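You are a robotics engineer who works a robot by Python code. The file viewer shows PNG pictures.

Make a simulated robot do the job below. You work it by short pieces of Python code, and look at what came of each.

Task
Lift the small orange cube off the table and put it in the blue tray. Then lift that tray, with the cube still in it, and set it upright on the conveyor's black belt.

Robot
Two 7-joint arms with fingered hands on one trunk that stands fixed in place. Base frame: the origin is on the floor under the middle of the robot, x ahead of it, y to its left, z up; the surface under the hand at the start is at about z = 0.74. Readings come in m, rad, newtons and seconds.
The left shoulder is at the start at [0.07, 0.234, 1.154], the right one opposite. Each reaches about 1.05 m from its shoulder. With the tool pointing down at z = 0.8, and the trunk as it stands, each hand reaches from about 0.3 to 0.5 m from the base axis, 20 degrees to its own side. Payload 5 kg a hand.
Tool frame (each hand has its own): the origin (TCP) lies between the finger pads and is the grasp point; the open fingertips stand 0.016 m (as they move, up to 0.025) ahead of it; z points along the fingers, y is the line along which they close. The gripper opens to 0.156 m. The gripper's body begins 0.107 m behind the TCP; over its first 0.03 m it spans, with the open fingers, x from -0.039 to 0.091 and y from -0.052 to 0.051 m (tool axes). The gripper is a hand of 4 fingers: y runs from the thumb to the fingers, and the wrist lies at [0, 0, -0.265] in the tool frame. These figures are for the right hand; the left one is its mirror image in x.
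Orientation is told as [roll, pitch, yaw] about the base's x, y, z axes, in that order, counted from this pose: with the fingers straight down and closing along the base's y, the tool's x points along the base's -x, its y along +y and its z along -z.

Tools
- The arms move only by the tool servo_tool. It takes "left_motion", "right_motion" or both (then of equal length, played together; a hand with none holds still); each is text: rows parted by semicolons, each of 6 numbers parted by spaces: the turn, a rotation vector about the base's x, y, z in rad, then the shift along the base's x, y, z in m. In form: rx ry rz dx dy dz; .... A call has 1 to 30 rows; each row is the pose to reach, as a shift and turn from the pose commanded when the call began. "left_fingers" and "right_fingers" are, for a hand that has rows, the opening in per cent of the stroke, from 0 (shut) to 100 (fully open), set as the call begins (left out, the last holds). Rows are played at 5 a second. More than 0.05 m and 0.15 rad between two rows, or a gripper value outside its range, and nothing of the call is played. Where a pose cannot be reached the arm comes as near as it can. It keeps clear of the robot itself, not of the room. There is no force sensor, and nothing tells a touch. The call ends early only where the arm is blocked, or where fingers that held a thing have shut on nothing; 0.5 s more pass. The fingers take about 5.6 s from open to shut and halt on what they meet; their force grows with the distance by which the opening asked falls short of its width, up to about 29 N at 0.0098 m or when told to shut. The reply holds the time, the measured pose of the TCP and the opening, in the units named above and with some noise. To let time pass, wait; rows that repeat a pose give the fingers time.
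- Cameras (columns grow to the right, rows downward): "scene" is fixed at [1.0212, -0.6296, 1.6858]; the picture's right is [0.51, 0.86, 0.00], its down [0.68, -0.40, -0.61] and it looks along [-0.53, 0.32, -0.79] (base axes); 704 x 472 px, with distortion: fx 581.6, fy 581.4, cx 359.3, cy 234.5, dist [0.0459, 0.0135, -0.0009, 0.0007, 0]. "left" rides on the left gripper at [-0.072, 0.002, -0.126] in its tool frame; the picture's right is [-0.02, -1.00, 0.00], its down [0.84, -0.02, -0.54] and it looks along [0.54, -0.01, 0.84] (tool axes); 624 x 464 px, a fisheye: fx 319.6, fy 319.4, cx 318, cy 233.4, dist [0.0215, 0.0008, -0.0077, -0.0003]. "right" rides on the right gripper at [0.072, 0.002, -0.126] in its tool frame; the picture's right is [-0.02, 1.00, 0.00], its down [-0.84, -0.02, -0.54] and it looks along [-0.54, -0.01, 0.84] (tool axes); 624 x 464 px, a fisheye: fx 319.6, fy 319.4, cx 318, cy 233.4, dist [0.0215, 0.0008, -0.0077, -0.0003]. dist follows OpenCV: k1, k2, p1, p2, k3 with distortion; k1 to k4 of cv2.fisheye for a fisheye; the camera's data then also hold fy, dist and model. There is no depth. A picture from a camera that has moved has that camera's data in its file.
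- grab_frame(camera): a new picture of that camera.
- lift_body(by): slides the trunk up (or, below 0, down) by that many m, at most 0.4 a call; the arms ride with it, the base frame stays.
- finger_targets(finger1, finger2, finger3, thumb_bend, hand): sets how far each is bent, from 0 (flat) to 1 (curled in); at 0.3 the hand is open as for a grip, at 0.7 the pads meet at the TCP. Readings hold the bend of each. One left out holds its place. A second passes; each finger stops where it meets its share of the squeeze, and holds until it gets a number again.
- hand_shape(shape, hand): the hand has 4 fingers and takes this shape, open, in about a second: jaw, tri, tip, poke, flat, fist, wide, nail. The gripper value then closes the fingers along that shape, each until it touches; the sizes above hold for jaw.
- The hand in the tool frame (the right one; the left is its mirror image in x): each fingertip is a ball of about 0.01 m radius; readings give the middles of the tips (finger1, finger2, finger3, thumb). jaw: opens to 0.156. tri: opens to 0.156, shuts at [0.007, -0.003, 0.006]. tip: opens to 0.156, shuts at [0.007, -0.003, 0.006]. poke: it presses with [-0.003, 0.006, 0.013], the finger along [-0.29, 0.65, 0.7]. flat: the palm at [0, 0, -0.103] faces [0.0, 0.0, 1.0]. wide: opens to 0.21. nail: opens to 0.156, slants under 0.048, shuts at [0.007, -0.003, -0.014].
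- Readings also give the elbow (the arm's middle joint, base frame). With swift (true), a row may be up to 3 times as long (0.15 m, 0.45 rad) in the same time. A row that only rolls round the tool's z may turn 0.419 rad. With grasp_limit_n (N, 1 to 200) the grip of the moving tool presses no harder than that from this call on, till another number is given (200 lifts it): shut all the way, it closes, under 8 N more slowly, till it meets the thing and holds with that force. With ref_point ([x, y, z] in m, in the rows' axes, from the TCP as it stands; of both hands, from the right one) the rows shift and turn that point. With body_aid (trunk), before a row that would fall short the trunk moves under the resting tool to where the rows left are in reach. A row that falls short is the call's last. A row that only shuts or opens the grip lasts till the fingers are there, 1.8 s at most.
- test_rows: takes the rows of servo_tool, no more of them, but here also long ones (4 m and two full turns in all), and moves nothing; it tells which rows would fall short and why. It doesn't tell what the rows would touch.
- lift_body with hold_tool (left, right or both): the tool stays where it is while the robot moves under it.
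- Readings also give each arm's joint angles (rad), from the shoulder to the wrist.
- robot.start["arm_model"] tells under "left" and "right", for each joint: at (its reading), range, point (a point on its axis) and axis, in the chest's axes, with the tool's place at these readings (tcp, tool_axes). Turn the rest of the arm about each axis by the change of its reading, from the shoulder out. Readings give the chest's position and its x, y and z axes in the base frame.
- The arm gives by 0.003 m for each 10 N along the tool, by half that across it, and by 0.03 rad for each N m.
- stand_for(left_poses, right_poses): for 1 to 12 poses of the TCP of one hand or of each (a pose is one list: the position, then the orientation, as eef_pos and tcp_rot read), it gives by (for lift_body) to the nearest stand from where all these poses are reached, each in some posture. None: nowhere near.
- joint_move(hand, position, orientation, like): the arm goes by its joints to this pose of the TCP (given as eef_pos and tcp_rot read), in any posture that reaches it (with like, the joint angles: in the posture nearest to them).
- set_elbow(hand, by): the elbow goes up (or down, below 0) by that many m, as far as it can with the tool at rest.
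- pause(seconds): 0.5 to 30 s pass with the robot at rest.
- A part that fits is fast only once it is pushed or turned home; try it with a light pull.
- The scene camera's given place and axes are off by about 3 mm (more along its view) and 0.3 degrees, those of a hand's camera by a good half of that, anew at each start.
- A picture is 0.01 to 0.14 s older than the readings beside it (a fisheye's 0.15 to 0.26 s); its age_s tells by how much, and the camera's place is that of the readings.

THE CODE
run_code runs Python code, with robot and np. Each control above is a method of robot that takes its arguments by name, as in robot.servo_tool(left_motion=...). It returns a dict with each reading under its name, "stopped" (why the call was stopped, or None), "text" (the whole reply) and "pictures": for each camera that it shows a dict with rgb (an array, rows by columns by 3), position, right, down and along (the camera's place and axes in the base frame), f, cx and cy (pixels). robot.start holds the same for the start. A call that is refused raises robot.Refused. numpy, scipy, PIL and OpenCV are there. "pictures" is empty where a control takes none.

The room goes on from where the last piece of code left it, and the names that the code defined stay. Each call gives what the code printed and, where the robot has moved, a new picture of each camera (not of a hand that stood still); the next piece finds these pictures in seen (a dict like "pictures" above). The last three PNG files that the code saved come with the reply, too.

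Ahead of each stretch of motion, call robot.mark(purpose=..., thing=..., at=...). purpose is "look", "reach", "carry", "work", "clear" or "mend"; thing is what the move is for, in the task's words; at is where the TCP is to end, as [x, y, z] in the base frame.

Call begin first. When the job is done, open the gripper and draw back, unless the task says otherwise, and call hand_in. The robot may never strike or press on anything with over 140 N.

Request:
begin()

```text
The code runs in /workdir/runs/start0.
clock: 0.0
left_eef_pos: [0.5631, -0.1105, 0.9917]
left_tcp_rot: [0.001, 0.0, 0.0]
left_finger_gap: 0.156
left_shape: jaw
left_bend: [0.3, 0.3, 0.3, 0.3]
left_fingertips: [[-0.0217, 0.0884, 0.0062], [0.0216, 0.0878, 0.0063], [0.0217, -0.0878, 0.0059], [-0.0222, -0.0873, 0.0055]]
left_joint angles: [1.789, 0.241, -1.618, 1.361, -1.365, 1.621, -0.45]
left_elbow: [0.4097, 0.2867, 1.231]
right_eef_pos: [0.4525, -0.541, 1.0059]
right_tcp_rot: [0.0, 0.0, 0.001]
right_finger_gap: 0.1558
right_shape: jaw
right_bend: [0.3, 0.3, 0.3, 0.3]
right_fingertips: [[0.0219, 0.0872, 0.0056], [-0.022, 0.0862, 0.0054], [-0.0224, -0.0874, 0.0058], [0.0221, -0.0873, 0.0069]]
right_joint angles: [0.785, 1.857, -0.681, 1.752, -1.351, 1.656, 1.569]
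right_elbow: [0.0316, -0.5799, 1.2264]
trunk travel left (down, up): [-0.54, 0.4]
chest position: [0.0019, 0.0003, 1.1546]
chest axes: [[1.0, 0.0, -0.0001], [0.0, 1.0, 0.0002], [0.0001, -0.0002, 1.0]]
at 0 s; pictures: scene, right, left
```

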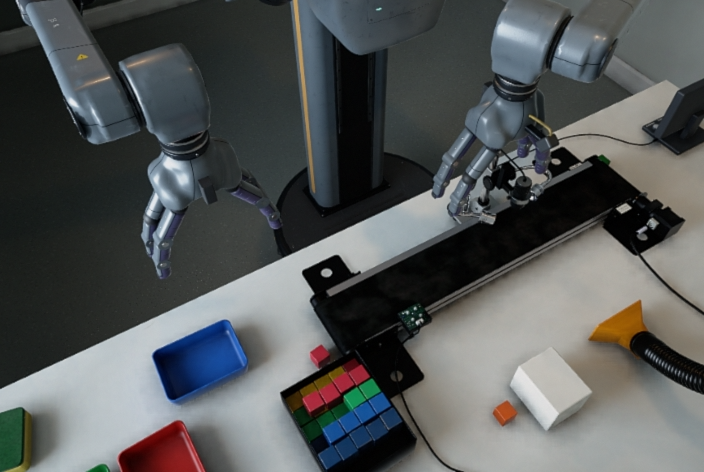

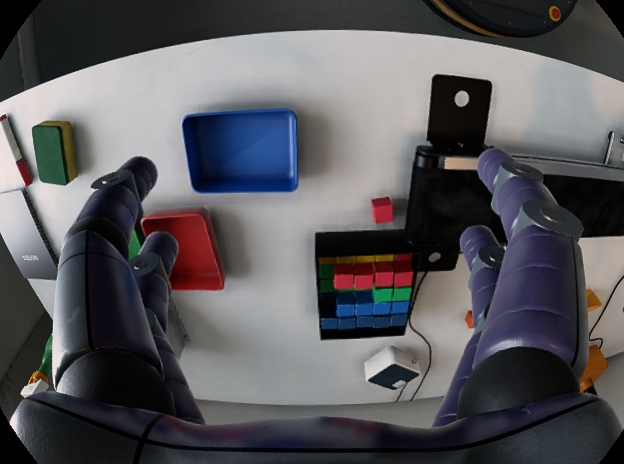

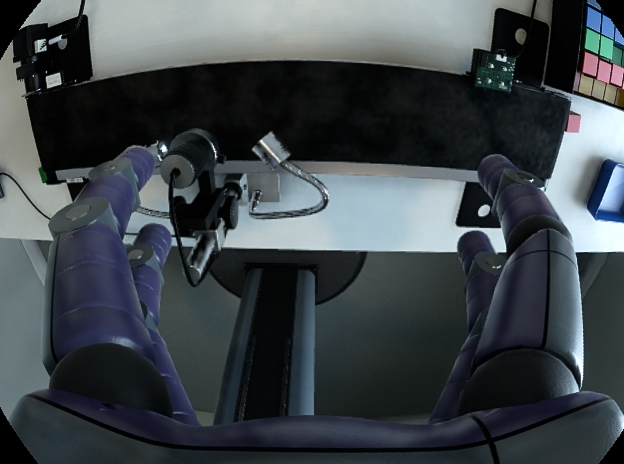

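```python
from PIL import Image
import cv2, os
S=robot.start
print(S.keys())
for k,p in S['pictures'].items():
    print(k,{a:(b if a!='rgb' else b.shape) for a,b in p.items()})
    im=Image.fromarray(p['rgb']); im.resize((im.width*2,im.height*2),Image.LANCZOS).save(f'{k}0.png')
print(S['arm_model'])
print(os.getcwd())
```

```text
dict_keys(['stopped', 'text', 'clock', 'left_eef_pos', 'left_tcp_rot', 'left_finger_gap', 'left_shape', 'left_bend', 'left_fingertips', 'left_joint angles', 'left_elbow', 'right_eef_pos', 'right_tcp_rot', 'right_finger_gap', 'right_shape', 'right_bend', 'right_fingertips', 'right_joint angles', 'right_elbow', 'trunk travel left (down, up)', 'chest position', 'chest axes', 'pictures', 'arm_model'])
scene {'position': array([ 1.0212, -0.6296,  1.6858]), 'right': array([0.5129, 0.8585, 0.    ]), 'down': array([ 0.6773, -0.4046, -0.6145]), 'along': array([-0.5275,  0.3152, -0.7889]), 'f': 581.6, 'cx': 359.3, 'cy': 234.5, 'fy': 581.4, 'dist': array([ 0.0459,  0.0135, -0.0009,  0.0007,  0.    ]), 'model': 'radial', 'age_s': 0.093, 'rgb': (472, 704, 3)}
right {'position': array([ 0.3796, -0.5405,  1.1315]), 'right': array([0.0234, 0.9997, 0.0033]), 'down': array([ 0.8376, -0.0214,  0.5459]), 'along': array([ 0.5458, -0.0101, -0.8378]), 'f': 319.6, 'cx': 318.0, 'cy': 233.4, 'fy': 319.4, 'dist': array([ 0.0215,  0.0008, -0.0077, -0.0003]), 'model': 'fisheye', 'age_s': 0.197, 'rgb': (464, 624, 3)}
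left {'position': array([ 0.6356, -0.1086,  1.1165]), 'right': array([ 0.0236, -0.9997,  0.0014]), 'down': array([-0.8387, -0.019 ,  0.5443]), 'along': array([-0.5441, -0.014 , -0.8389]), 'f': 319.6, 'cx': 318.0, 'cy': 233.4, 'fy': 319.4, 'dist': array([ 0.0215,  0.0008, -0.0077, -0.0003]), 'model': 'fisheye', 'age_s': 0.177, 'rgb': (464, 624, 3)}
{'left': {'at': [1.78931, 0.24103, -1.61757, 1.36066, -1.36432, 1.62071, -0.45082], 'range': [[-1.15192, 2.96706], [-0.40143, 2.56563], [-2.56563, 2.56563], [0.03491, 2.51327], [-2.86234, 2.86234], [-2.00713, 2.00713], [-3.00197, 3.00197]], 'point': [[0.0698, 0.1573, 0.0001], [0.0698, 0.2339, 0.0], [0.1698, 0.259, 0.0222], [0.4109, 0.2859, 0.0742], [0.4986, 0.1787, 0.0877], [0.5626, -0.1092, 0.1021], [0.5626, -0.1092, 0.0471]], 'axis': [[0.0, -1.0, 0.0002], [-0.2169, 0.0002, 0.9762], [-0.948, -0.2387, -0.2106], [0.2058, 0.0452, -0.9775], [-0.4353, 0.8989, -0.0501], [0.9, 0.4358, -0.0001], [0.0, 0.0003, 1.0]], 'slides': [False, False, False, False, False, False, False], 'tcp': [0.5626, -0.1093, -0.1625], 'tool_axes': [[-1.0, -0.0002, 0.0], [-0.0002, 1.0, -0.0003], [0.0, -0.0003, -1.0]]}, 'right': {'at': [0.78592, 1.85703, -0.68085, 1.75283, -1.35019, 1.65562, 1.5694], 'range': [[-1.15192, 2.96706], [-0.40143, 2.56563], [-2.56563, 2.56563], [0.03491, 2.51327], [-2.86234, 2.86234], [-2.00713, 2.00713], [-3.00197, 3.00197]], 'point': [[0.0698, -0.1567, 0.0001], [0.0698, -0.2333, 0.0001], [0.0488, -0.3344, 0.0212], [0.0317, -0.5762, 0.0744], [0.1658, -0.6084, 0.093], [0.4522, -0.5409, 0.1174], [0.4522, -0.5409, 0.0624]], 'axis': [[0.0, -1.0, 0.0002], [-0.7067, -0.0002, -0.7075], [-0.1997, -0.9593, 0.1997], [-0.0825, 0.2196, 0.9721], [0.9964, -0.0011, 0.0848], [0.0012, 1.0, -0.0006], [0.0002, -0.0006, -1.0]], 'slides': [False, False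, False, False, False, False, False], 'tcp': [0.4523, -0.5411, -0.1473], 'tool_axes': [[-1.0, -0.0002, -0.0002], [-0.0002, 1.0, -0.0006], [0.0002, -0.0006, -1.0]]}}
/workdir/runs/start0
at 0 s; pictures: scene0.png, right0.png, left0.png
```

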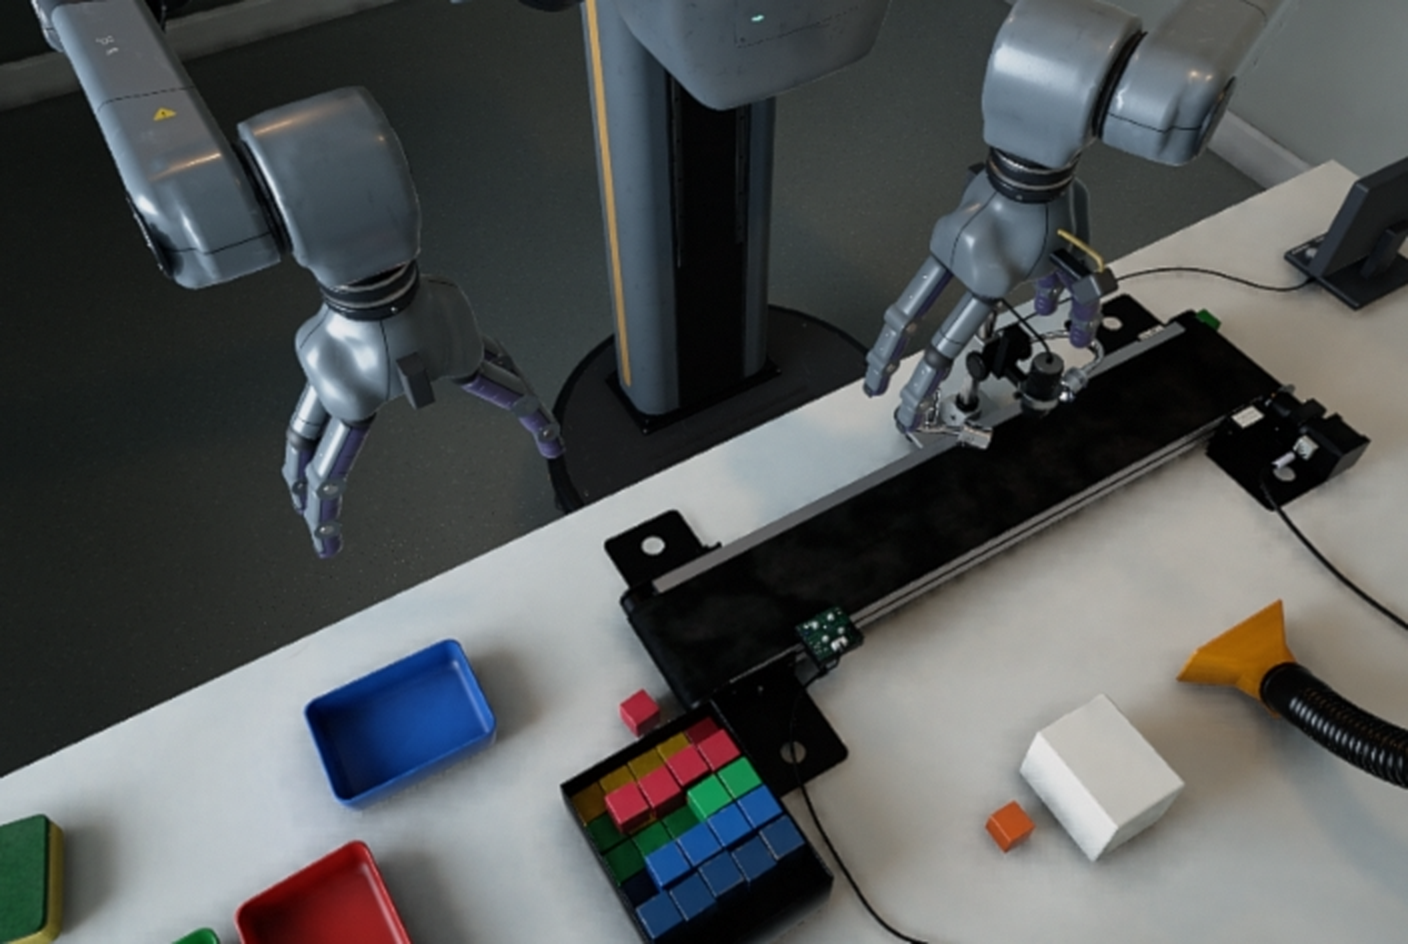

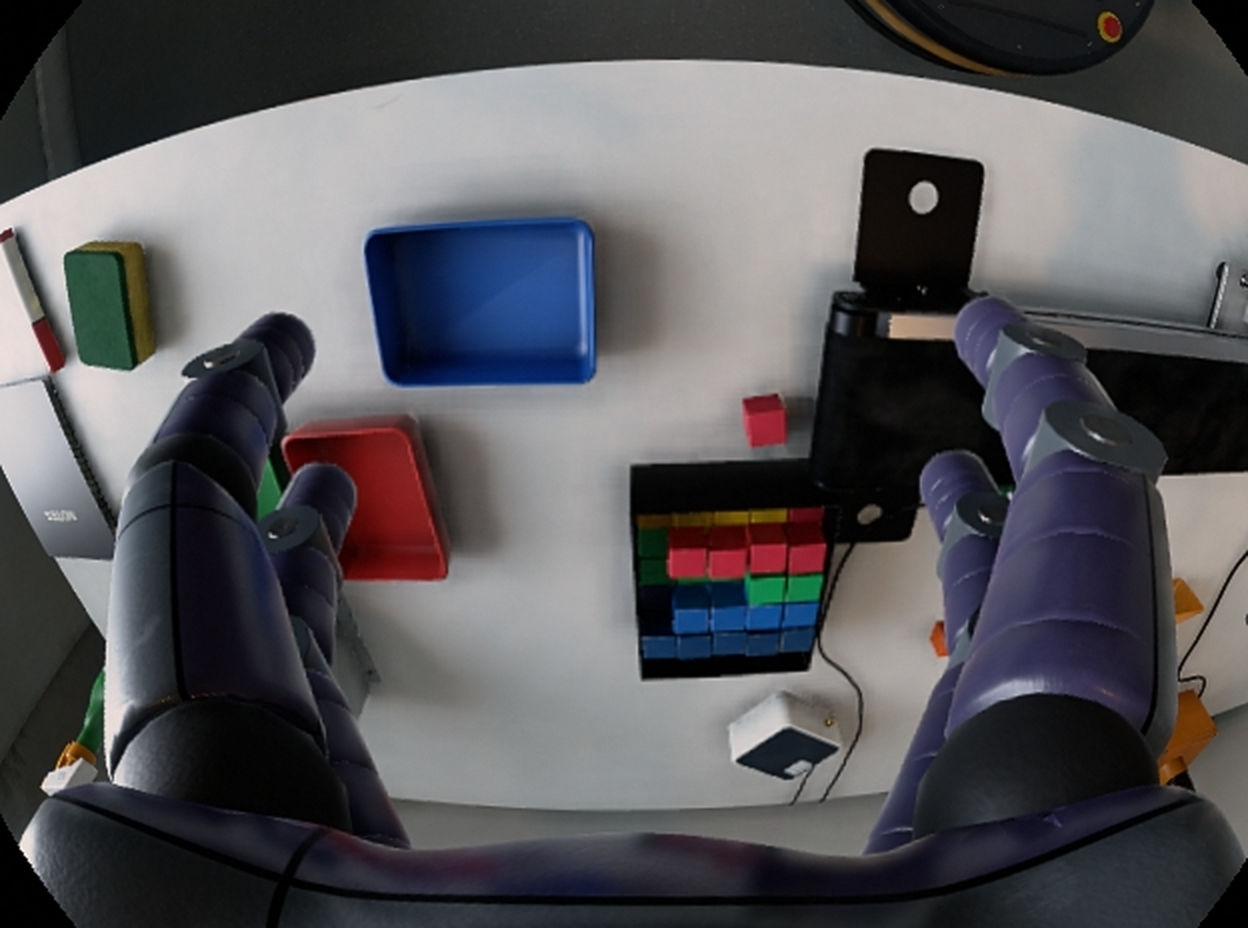

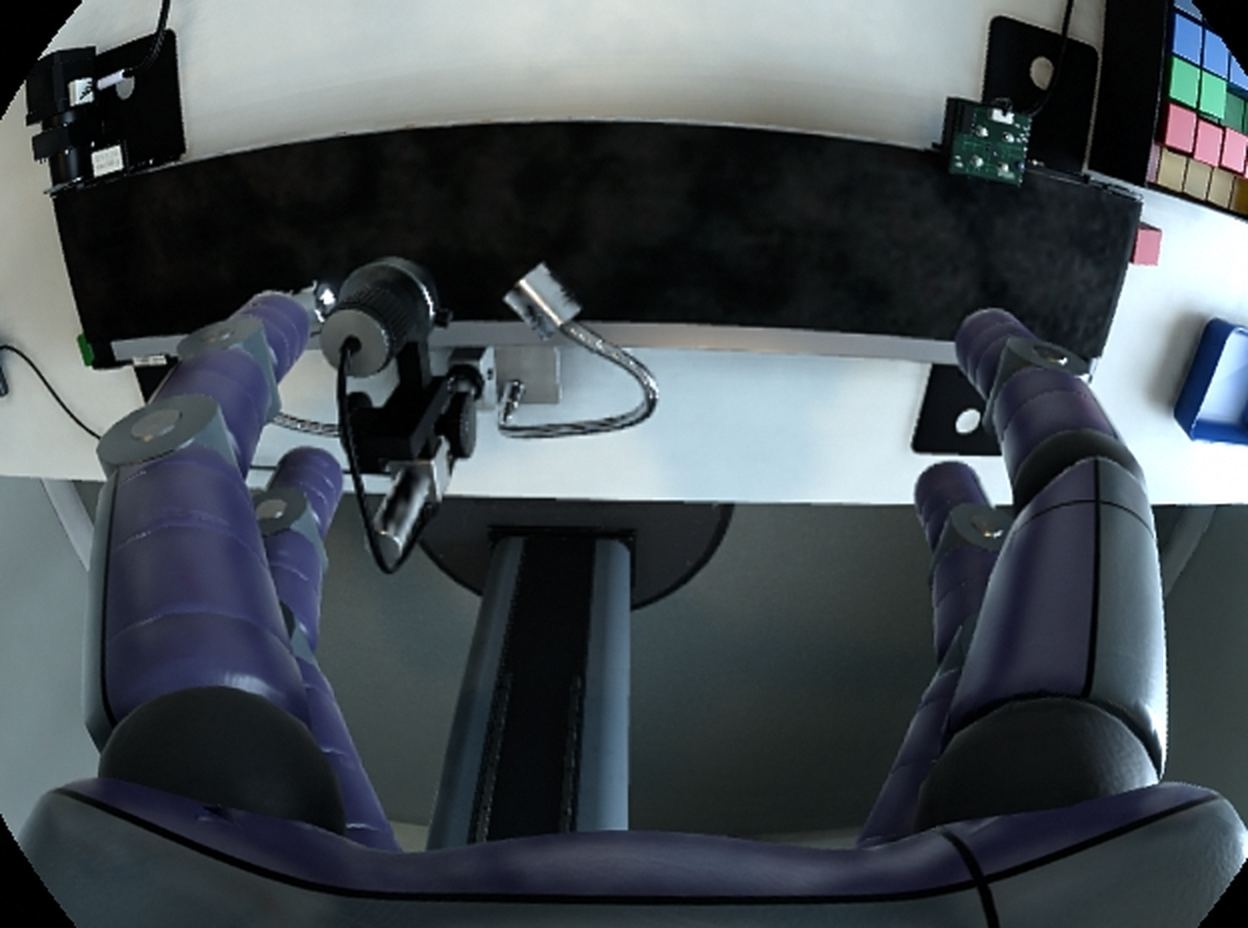

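```python
def K(p): return np.array([[p['f'],0,p['cx']],[0,p.get('fy',p['f']),p['cy']],[0,0,1.]])
def Rc(p): return np.array([p['right'],p['down'],p['along']]).T
def ray(p,u,v):
    pt=np.array([[[u,v]]],float)
    if p['model']=='fisheye': n=cv2.fisheye.undistortPoints(pt,K(p),np.array(p['dist'],float))[0,0]
    else: n=cv2.undistortPoints(pt,K(p),np.array(p['dist'],float))[0,0]
    d=Rc(p)@np.array([n[0],n[1],1]); return np.array(p['position']),d/np.linalg.norm(d)
def onz(p,u,v,z):
    o,d=ray(p,u,v); return o+d*(z-o[2])/d[2]
def proj(p,X):
    X=np.atleast_2d(np.array(X,float)); c=(X-p['position'])@Rc(p)
    if p['model']=='fisheye': r=cv2.fisheye.projectPoints(c.reshape(-1,1,3),np.zeros(3),np.zeros(3),K(p),np.array(p['dist'],float))[0]
    else: r=cv2.projectPoints(c.reshape(-1,1,3),np.zeros(3),np.zeros(3),K(p),np.array(p['dist'],float))[0]
    return r.reshape(-1,2)
def tri(*obs):
    A=np.zeros((3,3));b=np.zeros(3);rs=[]
    for p,u,v in obs:
        o,d=ray(p,u,v);M=np.eye(3)-np.outer(d,d);A+=M;b+=M@o;rs.append((o,M))
    X=np.linalg.solve(A,b); return X,[round(float(np.linalg.norm(M@(X-o))),4) for o,M in rs]
def crop(p,x0,y0,x1,y1,s,name,gamma=1.0,pts=None,grid=10):
    a=p['rgb'][y0:y1,x0:x1]
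    a=(255*(a/255.)**gamma).astype(np.uint8)
    a=cv2.resize(a,None,fx=s,fy=s,interpolation=cv2.INTER_CUBIC).copy()
    if grid:
        for x in range((x0//grid+1)*grid,x1,grid):
            X=int((x-x0+.5)*s); cv2.line(a,(X,0),(X,8),(255,255,0),1)
            if x%(2*grid)==0: cv2.putText(a,str(x),(X-12,20),0,0.4,(255,255,0),1)
        for y in range((y0//grid+1)*grid,y1,grid):
            Y=int((y-y0+.5)*s); cv2.line(a,(0,Y),(8,Y),(255,255,0),1)
            if y%(2*grid)==0: cv2.putText(a,str(y),(10,Y+4),0,0.4,(255,255,0),1)
    if pts is not None:
        for u,v in pts: cv2.circle(a,(int((u-x0+.5)*s),int((v-y0+.5)*s)),2,(0,255,0),-1)
    Image.fromarray(a).save(name)
np.set_printoptions(precision=4,suppress=True)
P0=S['pictures']; sc,rt,lf=P0['scene'],P0['right'],P0['left']
crop(sc,475,335,605,445,8,'a.png')
crop(sc,140,305,270,415,8,'b.png')
crop(rt,170,95,310,205,8,'c.png')
```

```text
at 0 s; pictures: a.png, b.png, c.png
```

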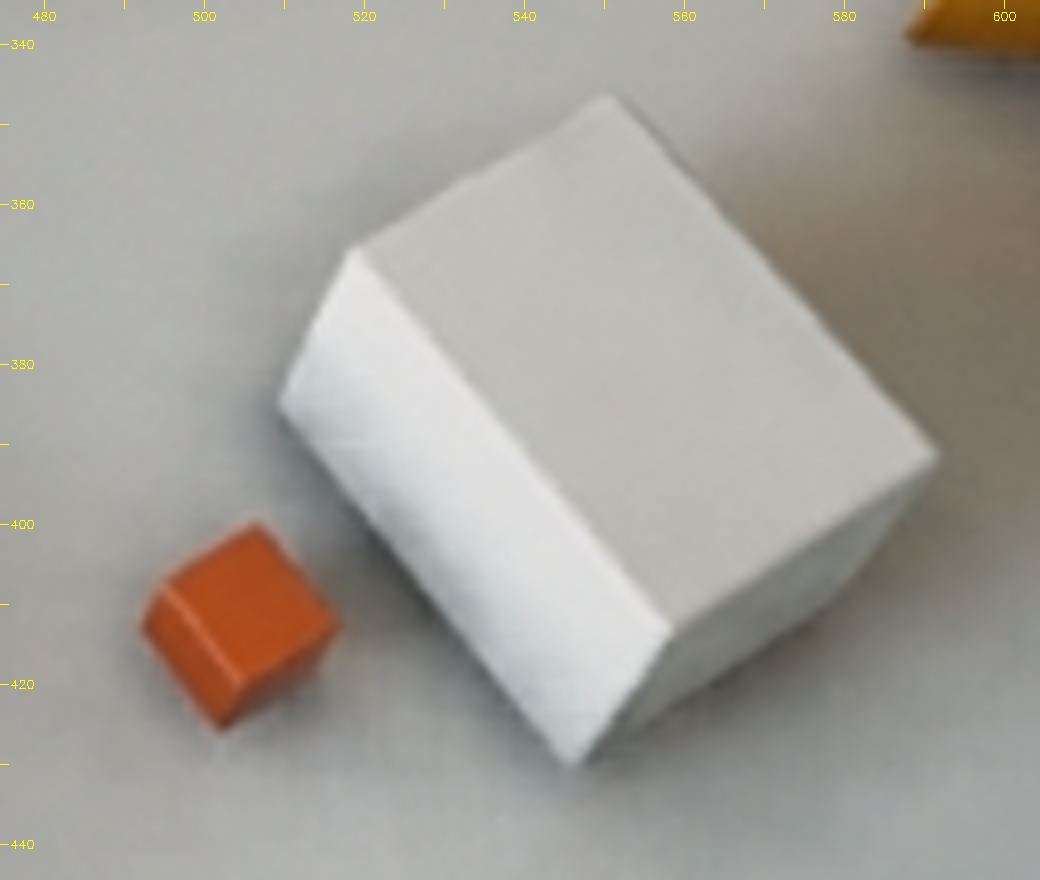

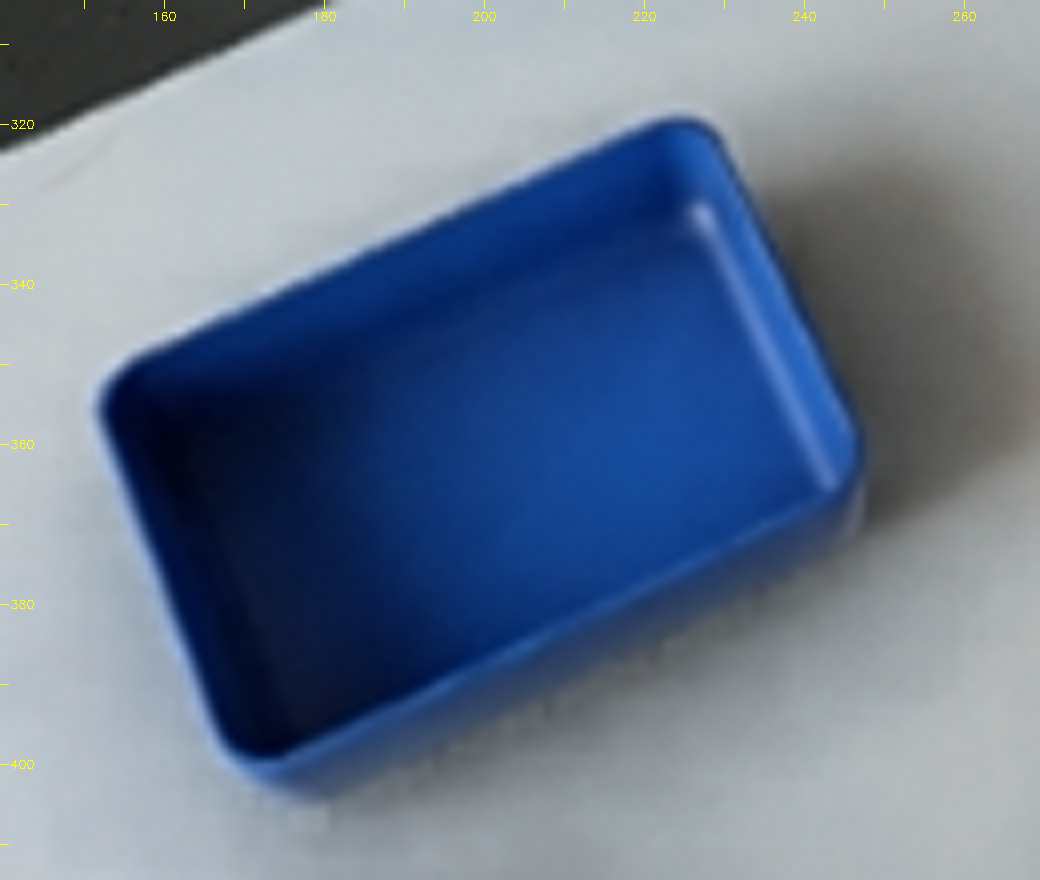

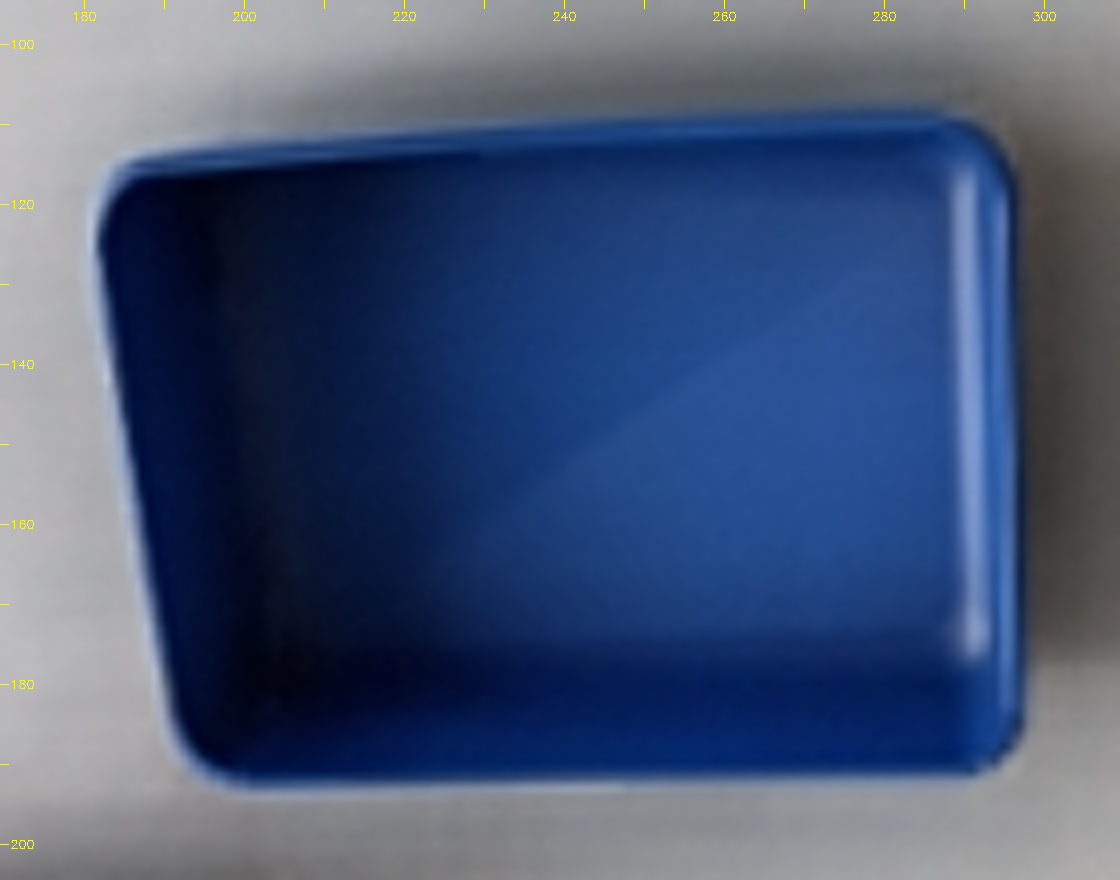

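```python
def cz(x0,y0,s): return lambda X,Y:(x0+X/s-.5,y0+Y/s-.5)
A=cz(475,335,8);B=cz(140,305,8);C=cz(170,95,8)
# tray rim corners (rounded extremes)
for b,c in [((108,385),(112,170)),((705,120),(1000,140)),((858,478),(1012,762)),((245,765),(190,772))]:
    print('tray',tri((sc,*B(*b)),(rt,*C(*c))))
# table: foot holes
print('hole',tri((sc,326,272.3),(rt,461.3,98.5),(lf,484,210)))
print('hole2',tri((sc,396.3,375.5),(rt,434.5,257),(lf,521,36)))
for z in (0.74,0.765):
  print(z)
  for q in [(165,583),(257,520),(343,625),(243,688),(140,627),(220,732)]: print('cube',onz(sc,*A(*q),z))
for q in [(277,405),(570,768),(830,600)]: print('boxbottom',onz(sc,*A(*q),0.74))
for z in (0.80,0.82):
  for q in [(355,248),(610,92),(940,455),(672,630)]: print('boxtop',onz(sc,*A(*q),z))
crop(sc,290,230,470,400,6,'a.png',0.55)
crop(rt,360,60,624,290,4,'b.png',0.55)
crop(lf,350,0,624,240,4,'c.png',0.55)
```

```text
tray (array([ 0.4458, -0.6999,  0.7676]), [0.001, 0.001])
tray (array([ 0.4521, -0.566 ,  0.7681]), [0.0016, 0.0016])
tray (array([ 0.5499, -0.5707,  0.7689]), [0.0001, 0.0001])
tray (array([ 0.5443, -0.7035,  0.772 ]), [0.0016, 0.0016])
hole (array([ 0.4359, -0.3572,  0.7387]), [0.0015, 0.0011, 0.0012])
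hole2 (array([ 0.6867, -0.357 ,  0.7394]), [0.0017, 0.0014, 0.001])
0.74
cube [ 0.8181 -0.2449  0.74  ]
cube [ 0.8173 -0.2197  0.74  ]
cube [ 0.8436 -0.2191  0.74  ]
cube [ 0.8434 -0.2453  0.74  ]
cube [ 0.8228 -0.2553  0.74  ]
cube [ 0.8481 -0.2552  0.74  ]
0.765
cube [ 0.8235 -0.2551  0.765 ]
cube [ 0.8227 -0.2305  0.765 ]
cube [ 0.8483 -0.2299  0.765 ]
cube [ 0.8481 -0.2555  0.765 ]
cube [ 0.828  -0.2652  0.765 ]
cube [ 0.8526 -0.2651  0.765 ]
boxbottom [ 0.7998 -0.1995  0.74  ]
boxbottom [ 0.8893 -0.1992  0.74  ]
boxbottom [ 0.89   -0.1293  0.74  ]
boxtop [ 0.7957 -0.1912  0.8   ]
boxtop [ 0.7955 -0.1225  0.8   ]
boxtop [ 0.8876 -0.1214  0.8   ]
boxtop [ 0.8875 -0.1913  0.8   ]
boxtop [ 0.8008 -0.2011  0.82  ]
boxtop [ 0.8006 -0.134   0.82  ]
boxtop [ 0.8906 -0.1329  0.82  ]
boxtop [ 0.8905 -0.2012  0.82  ]
at 0 s; pictures: a.png, b.png, c.png
```

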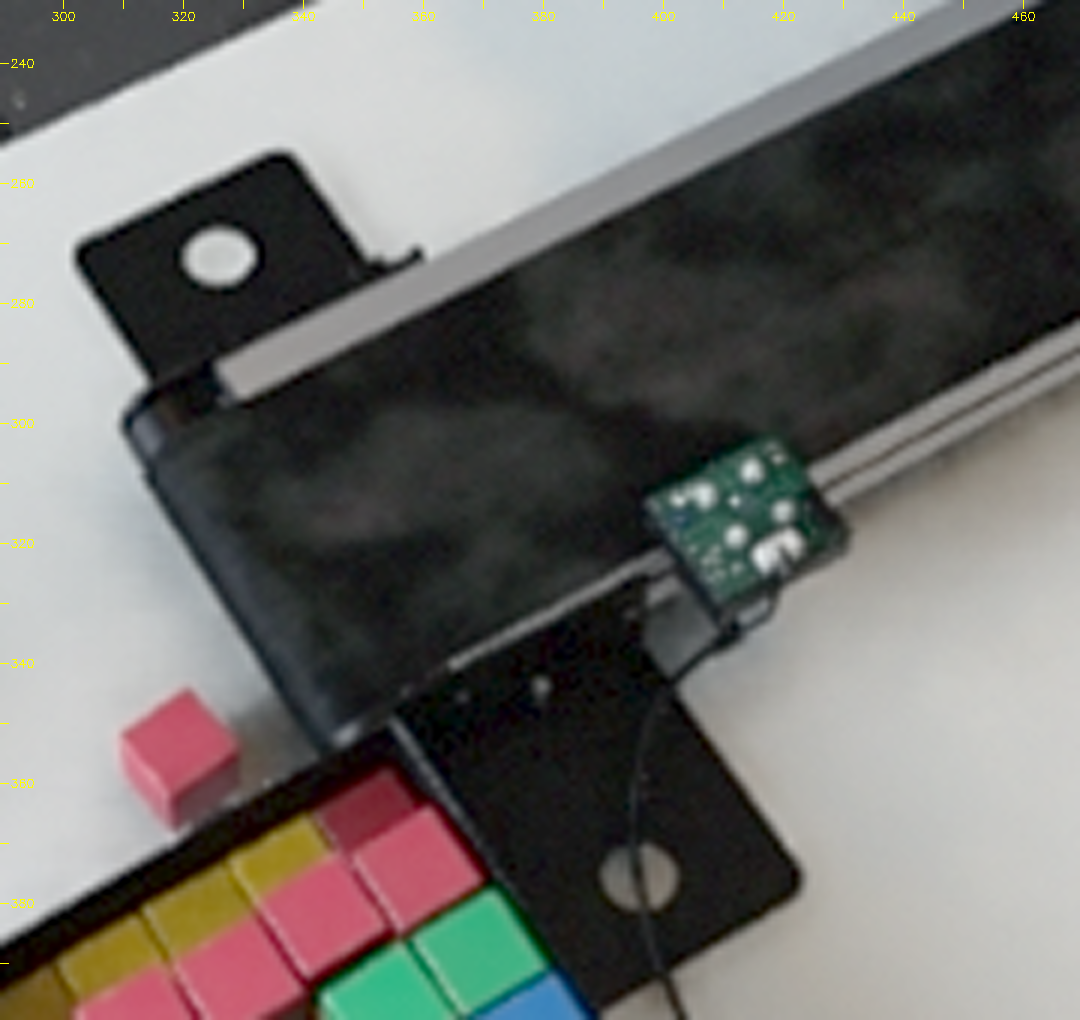

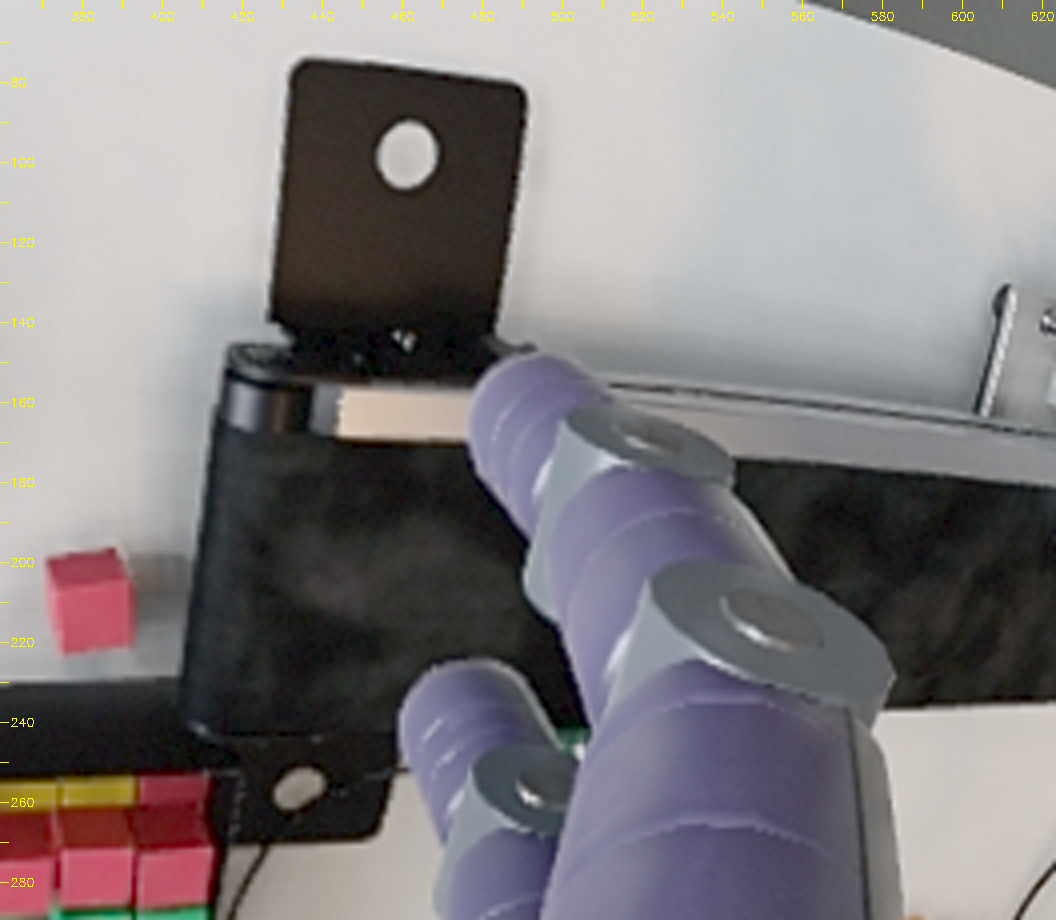

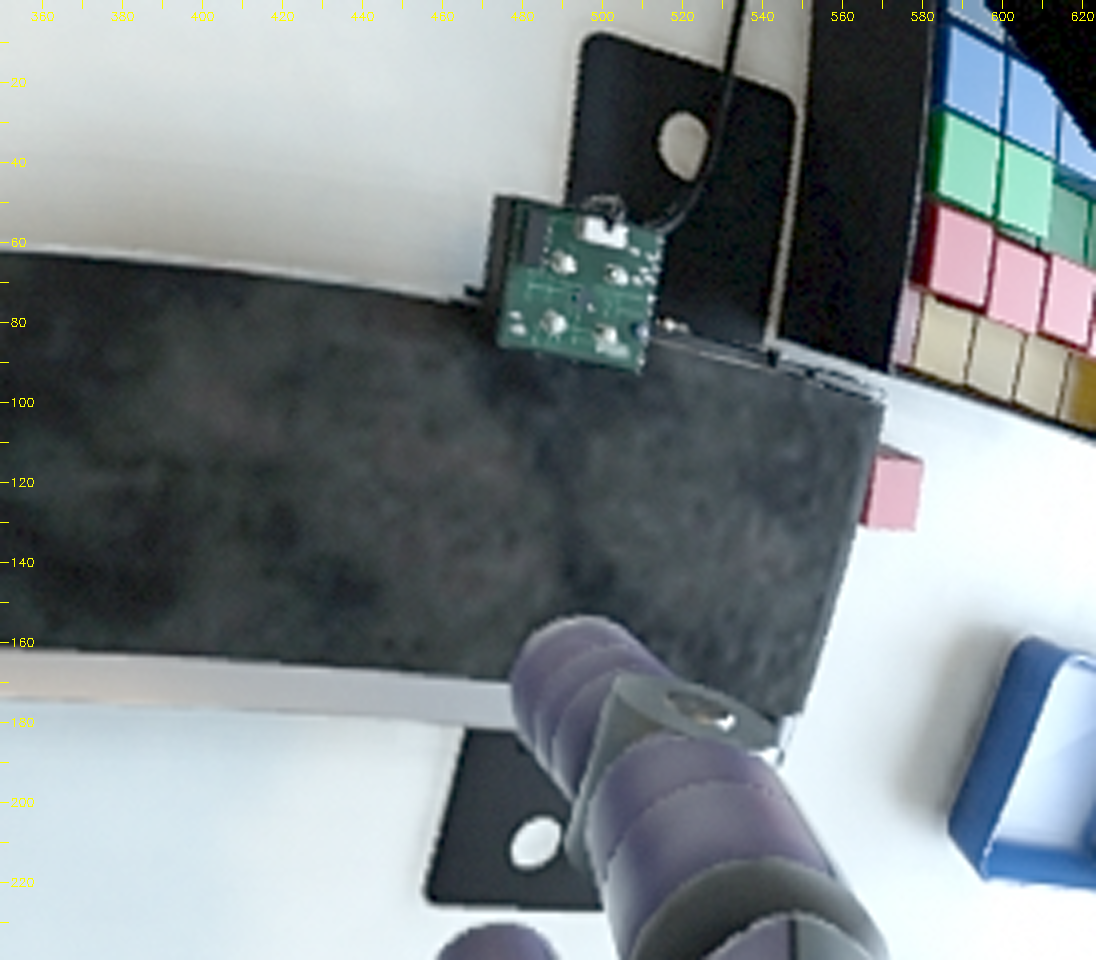

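```python
A=cz(290,230,6);B=cz(360,60,4);C=cz(350,0,4)
print('strip corner near',tri((sc,*A(215,362)),(rt,*B(341,390))))
print('strip corner belt',tri((sc,*A(238,403)),(rt,*B(337,436))))
print('pcb',tri((sc,*A(645,497)),(lf,*C(642,372))))
print('pcb',tri((sc,*A(775,435)),(lf,*C(499,346))))
print('pcb con',tri((sc,*A(778,548)),(lf,*C(603,232))))
for z in (0.79,0.795,0.80):
  print(z)
  print(' near belt edge sc',[onz(sc,*A(*q),z) for q in [(238,403),(600,222),(1040,3)]])
  print(' near belt edge lf',[onz(lf,*C(*q),z) for q in [(0,649),(250,660),(500,681)]])
  print(' near belt edge rt',[onz(rt,*B(*q),z) for q in [(337,436),(740,460),(1050,486)]])
  print(' near rail edge sc',[onz(sc,*A(*q),z) for q in [(215,362),(600,172),(945,3)]])
  print(' near rail edge lf',[onz(lf,*C(*q),z) for q in [(0,700),(250,713),(500,728)]])
  print(' far belt edge sc',[onz(sc,*A(*q),z) for q in [(450,660),(660,548),(812,467),(1078,320)]])
  print(' far belt edge lf',[onz(lf,*C(*q),z) for q in [(0,253),(250,272),(440,301)]])
  print(' far belt edge rt',[onz(rt,*B(*q),z) for q in [(200,735),(890,707),(1050,702)]])
crop(sc,420,130,600,290,6,'a.png',0.6)
crop(lf,130,100,350,300,5,'b.png',0.6)
# top-down rectification
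def ortho(p,z,xr,yr,res=0.001):
    xs=np.arange(xr[0],xr[1],res);ys=np.arange(yr[0],yr[1],res)
    X,Y=np.meshgrid(xs,ys,indexing='ij')
    uv=proj(p,np.c_[X.ravel(),Y.ravel(),np.full(X.size,z)]).reshape(*X.shape,2).astype(np.float32)
    a=cv2.remap(p['rgb'],uv[...,0],uv[...,1],cv2.INTER_CUBIC)
    a=(255*(a/255.)**0.6).astype(np.uint8).copy()
    for x in np.arange(np.ceil(xr[0]*20)/20,xr[1],0.05):
        r=int((x-xr[0])/res); cv2.line(a,(0,r),(10,r),(255,255,0)); cv2.putText(a,f'{x:.2f}',(12,r+4),0,0.4,(255,255,0))
    for y in np.arange(np.ceil(yr[0]*20)/20,yr[1],0.05):
        c=int((y-yr[0])/res); cv2.line(a,(c,0),(c,10),(255,255,0)); cv2.putText(a,f'{y:.2f}',(c-16,22),0,0.35,(255,255,0))
    return a
Image.fromarray(np.vstack([ortho(p,0.795,(0.35,0.72),(-0.8,0.35)) for p in (sc,lf,rt)])).save('c.png')
```

```text
strip corner near (array([ 0.4994, -0.391 ,  0.7881]), [0.0014, 0.0014])
strip corner belt (array([ 0.5147, -0.3907,  0.7869]), [0.0004, 0.0004])
pcb (array([ 0.6145, -0.3101,  0.8072]), [0.0004, 0.0004])
pcb (array([ 0.6149, -0.266 ,  0.8062]), [0.0007, 0.0007])
pcb con (array([ 0.6492, -0.2885,  0.8116]), [0.0002, 0.0002])
0.79
 near belt edge sc [array([ 0.5163, -0.3912,  0.79  ]), array([ 0.5164, -0.2621,  0.79  ]), array([ 0.5168, -0.0917,  0.79  ])]
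 near belt edge lf [array([ 0.517 , -0.1459,  0.79  ]), array([ 0.5174, -0.2162,  0.79  ]), array([ 0.5169, -0.2952,  0.79  ])]
 near belt edge rt [array([ 0.5135, -0.3925,  0.79  ]), array([ 0.5149, -0.2366,  0.79  ]), array([ 0.5137, -0.0522,  0.79  ])]
 near rail edge sc [array([ 0.5   , -0.3901,  0.79  ]), array([ 0.5003, -0.2518,  0.79  ]), array([ 0.5009, -0.1183,  0.79  ])]
 near rail edge lf [array([ 0.502 , -0.1469,  0.79  ]), array([ 0.5014, -0.2186,  0.79  ]), array([ 0.5019, -0.299 ,  0.79  ])]
 far belt edge sc [array([ 0.6222, -0.3808,  0.79  ]), array([ 0.6226, -0.3095,  0.79  ]), array([ 0.6228, -0.2559,  0.79  ]), array([ 0.6217, -0.1567,  0.79  ])]
 far belt edge lf [array([ 0.6223, -0.14  ,  0.79  ]), array([ 0.6229, -0.203 ,  0.79  ]), array([ 0.6224, -0.2555,  0.79  ])]
 far belt edge rt [array([ 0.6209, -0.4225,  0.79  ]), array([ 0.6189, -0.1064,  0.79  ]), array([0.6199, 0.0165, 0.79  ])]
0.795
 near belt edge sc [array([ 0.5191, -0.3925,  0.795 ]), array([ 0.5192, -0.2642,  0.795 ]), array([ 0.5196, -0.0947,  0.795 ])]
 near belt edge lf [array([ 0.5188, -0.1453,  0.795 ]), array([ 0.5192, -0.2145,  0.795 ]), array([ 0.5187, -0.2923,  0.795 ])]
 near belt edge rt [array([ 0.5115, -0.3946,  0.795 ]), array([ 0.5129, -0.241 ,  0.795 ]), array([ 0.5117, -0.0593,  0.795 ])]
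 near rail edge sc [array([ 0.5029, -0.3914,  0.795 ]), array([ 0.5032, -0.2539,  0.795 ]), array([ 0.5038, -0.1211,  0.795 ])]
 near rail edge lf [array([ 0.504 , -0.1463,  0.795 ]), array([ 0.5034, -0.217 ,  0.795 ]), array([ 0.504 , -0.2961,  0.795 ])]
 far belt edge sc [array([ 0.6245, -0.3822,  0.795 ]), array([ 0.6248, -0.3113,  0.795 ]), array([ 0.6251, -0.258 ,  0.795 ]), array([ 0.6239, -0.1593,  0.795 ])]
 far belt edge lf [array([ 0.6225, -0.1395,  0.795 ]), array([ 0.6231, -0.2015,  0.795 ]), array([ 0.6226, -0.2532,  0.795 ])]
 far belt edge rt [array([ 0.6174, -0.4243,  0.795 ]), array([ 0.6154, -0.1128,  0.795 ]), array([0.6164, 0.0083, 0.795 ])]
0.8
 near belt edge sc [array([ 0.5219, -0.3938,  0.8   ]), array([ 0.522 , -0.2662,  0.8   ]), array([ 0.5224, -0.0977,  0.8   ])]
 near belt edge lf [array([ 0.5206, -0.1448,  0.8   ]), array([ 0.521 , -0.2129,  0.8   ]), array([ 0.5205, -0.2895,  0.8   ])]
 near belt edge rt [array([ 0.5095, -0.3968,  0.8   ]), array([ 0.5109, -0.2455,  0.8   ]), array([ 0.5098, -0.0665,  0.8   ])]
 near rail edge sc [array([ 0.5058, -0.3928,  0.8   ]), array([ 0.5061, -0.256 ,  0.8   ]), array([ 0.5067, -0.124 ,  0.8   ])]
 near rail edge lf [array([ 0.5061, -0.1457,  0.8   ]), array([ 0.5055, -0.2153,  0.8   ]), array([ 0.506 , -0.2932,  0.8   ])]
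 far belt edge sc [array([ 0.6267, -0.3836,  0.8   ]), array([ 0.627 , -0.3131,  0.8   ]), array([ 0.6273, -0.2601,  0.8   ]), array([ 0.6261, -0.1619,  0.8   ])]
 far belt edge lf [array([ 0.6227, -0.139 ,  0.8   ]), array([ 0.6233, -0.2001,  0.8   ]), array([ 0.6228, -0.251 ,  0.8   ])]
 far belt edge rt [array([ 0.6139, -0.426 ,  0.8   ]), array([ 0.6119, -0.1191,  0.8   ]), array([0.6129, 0.0002, 0.8   ])]
at 0 s; pictures: a.png, b.png, c.png
```

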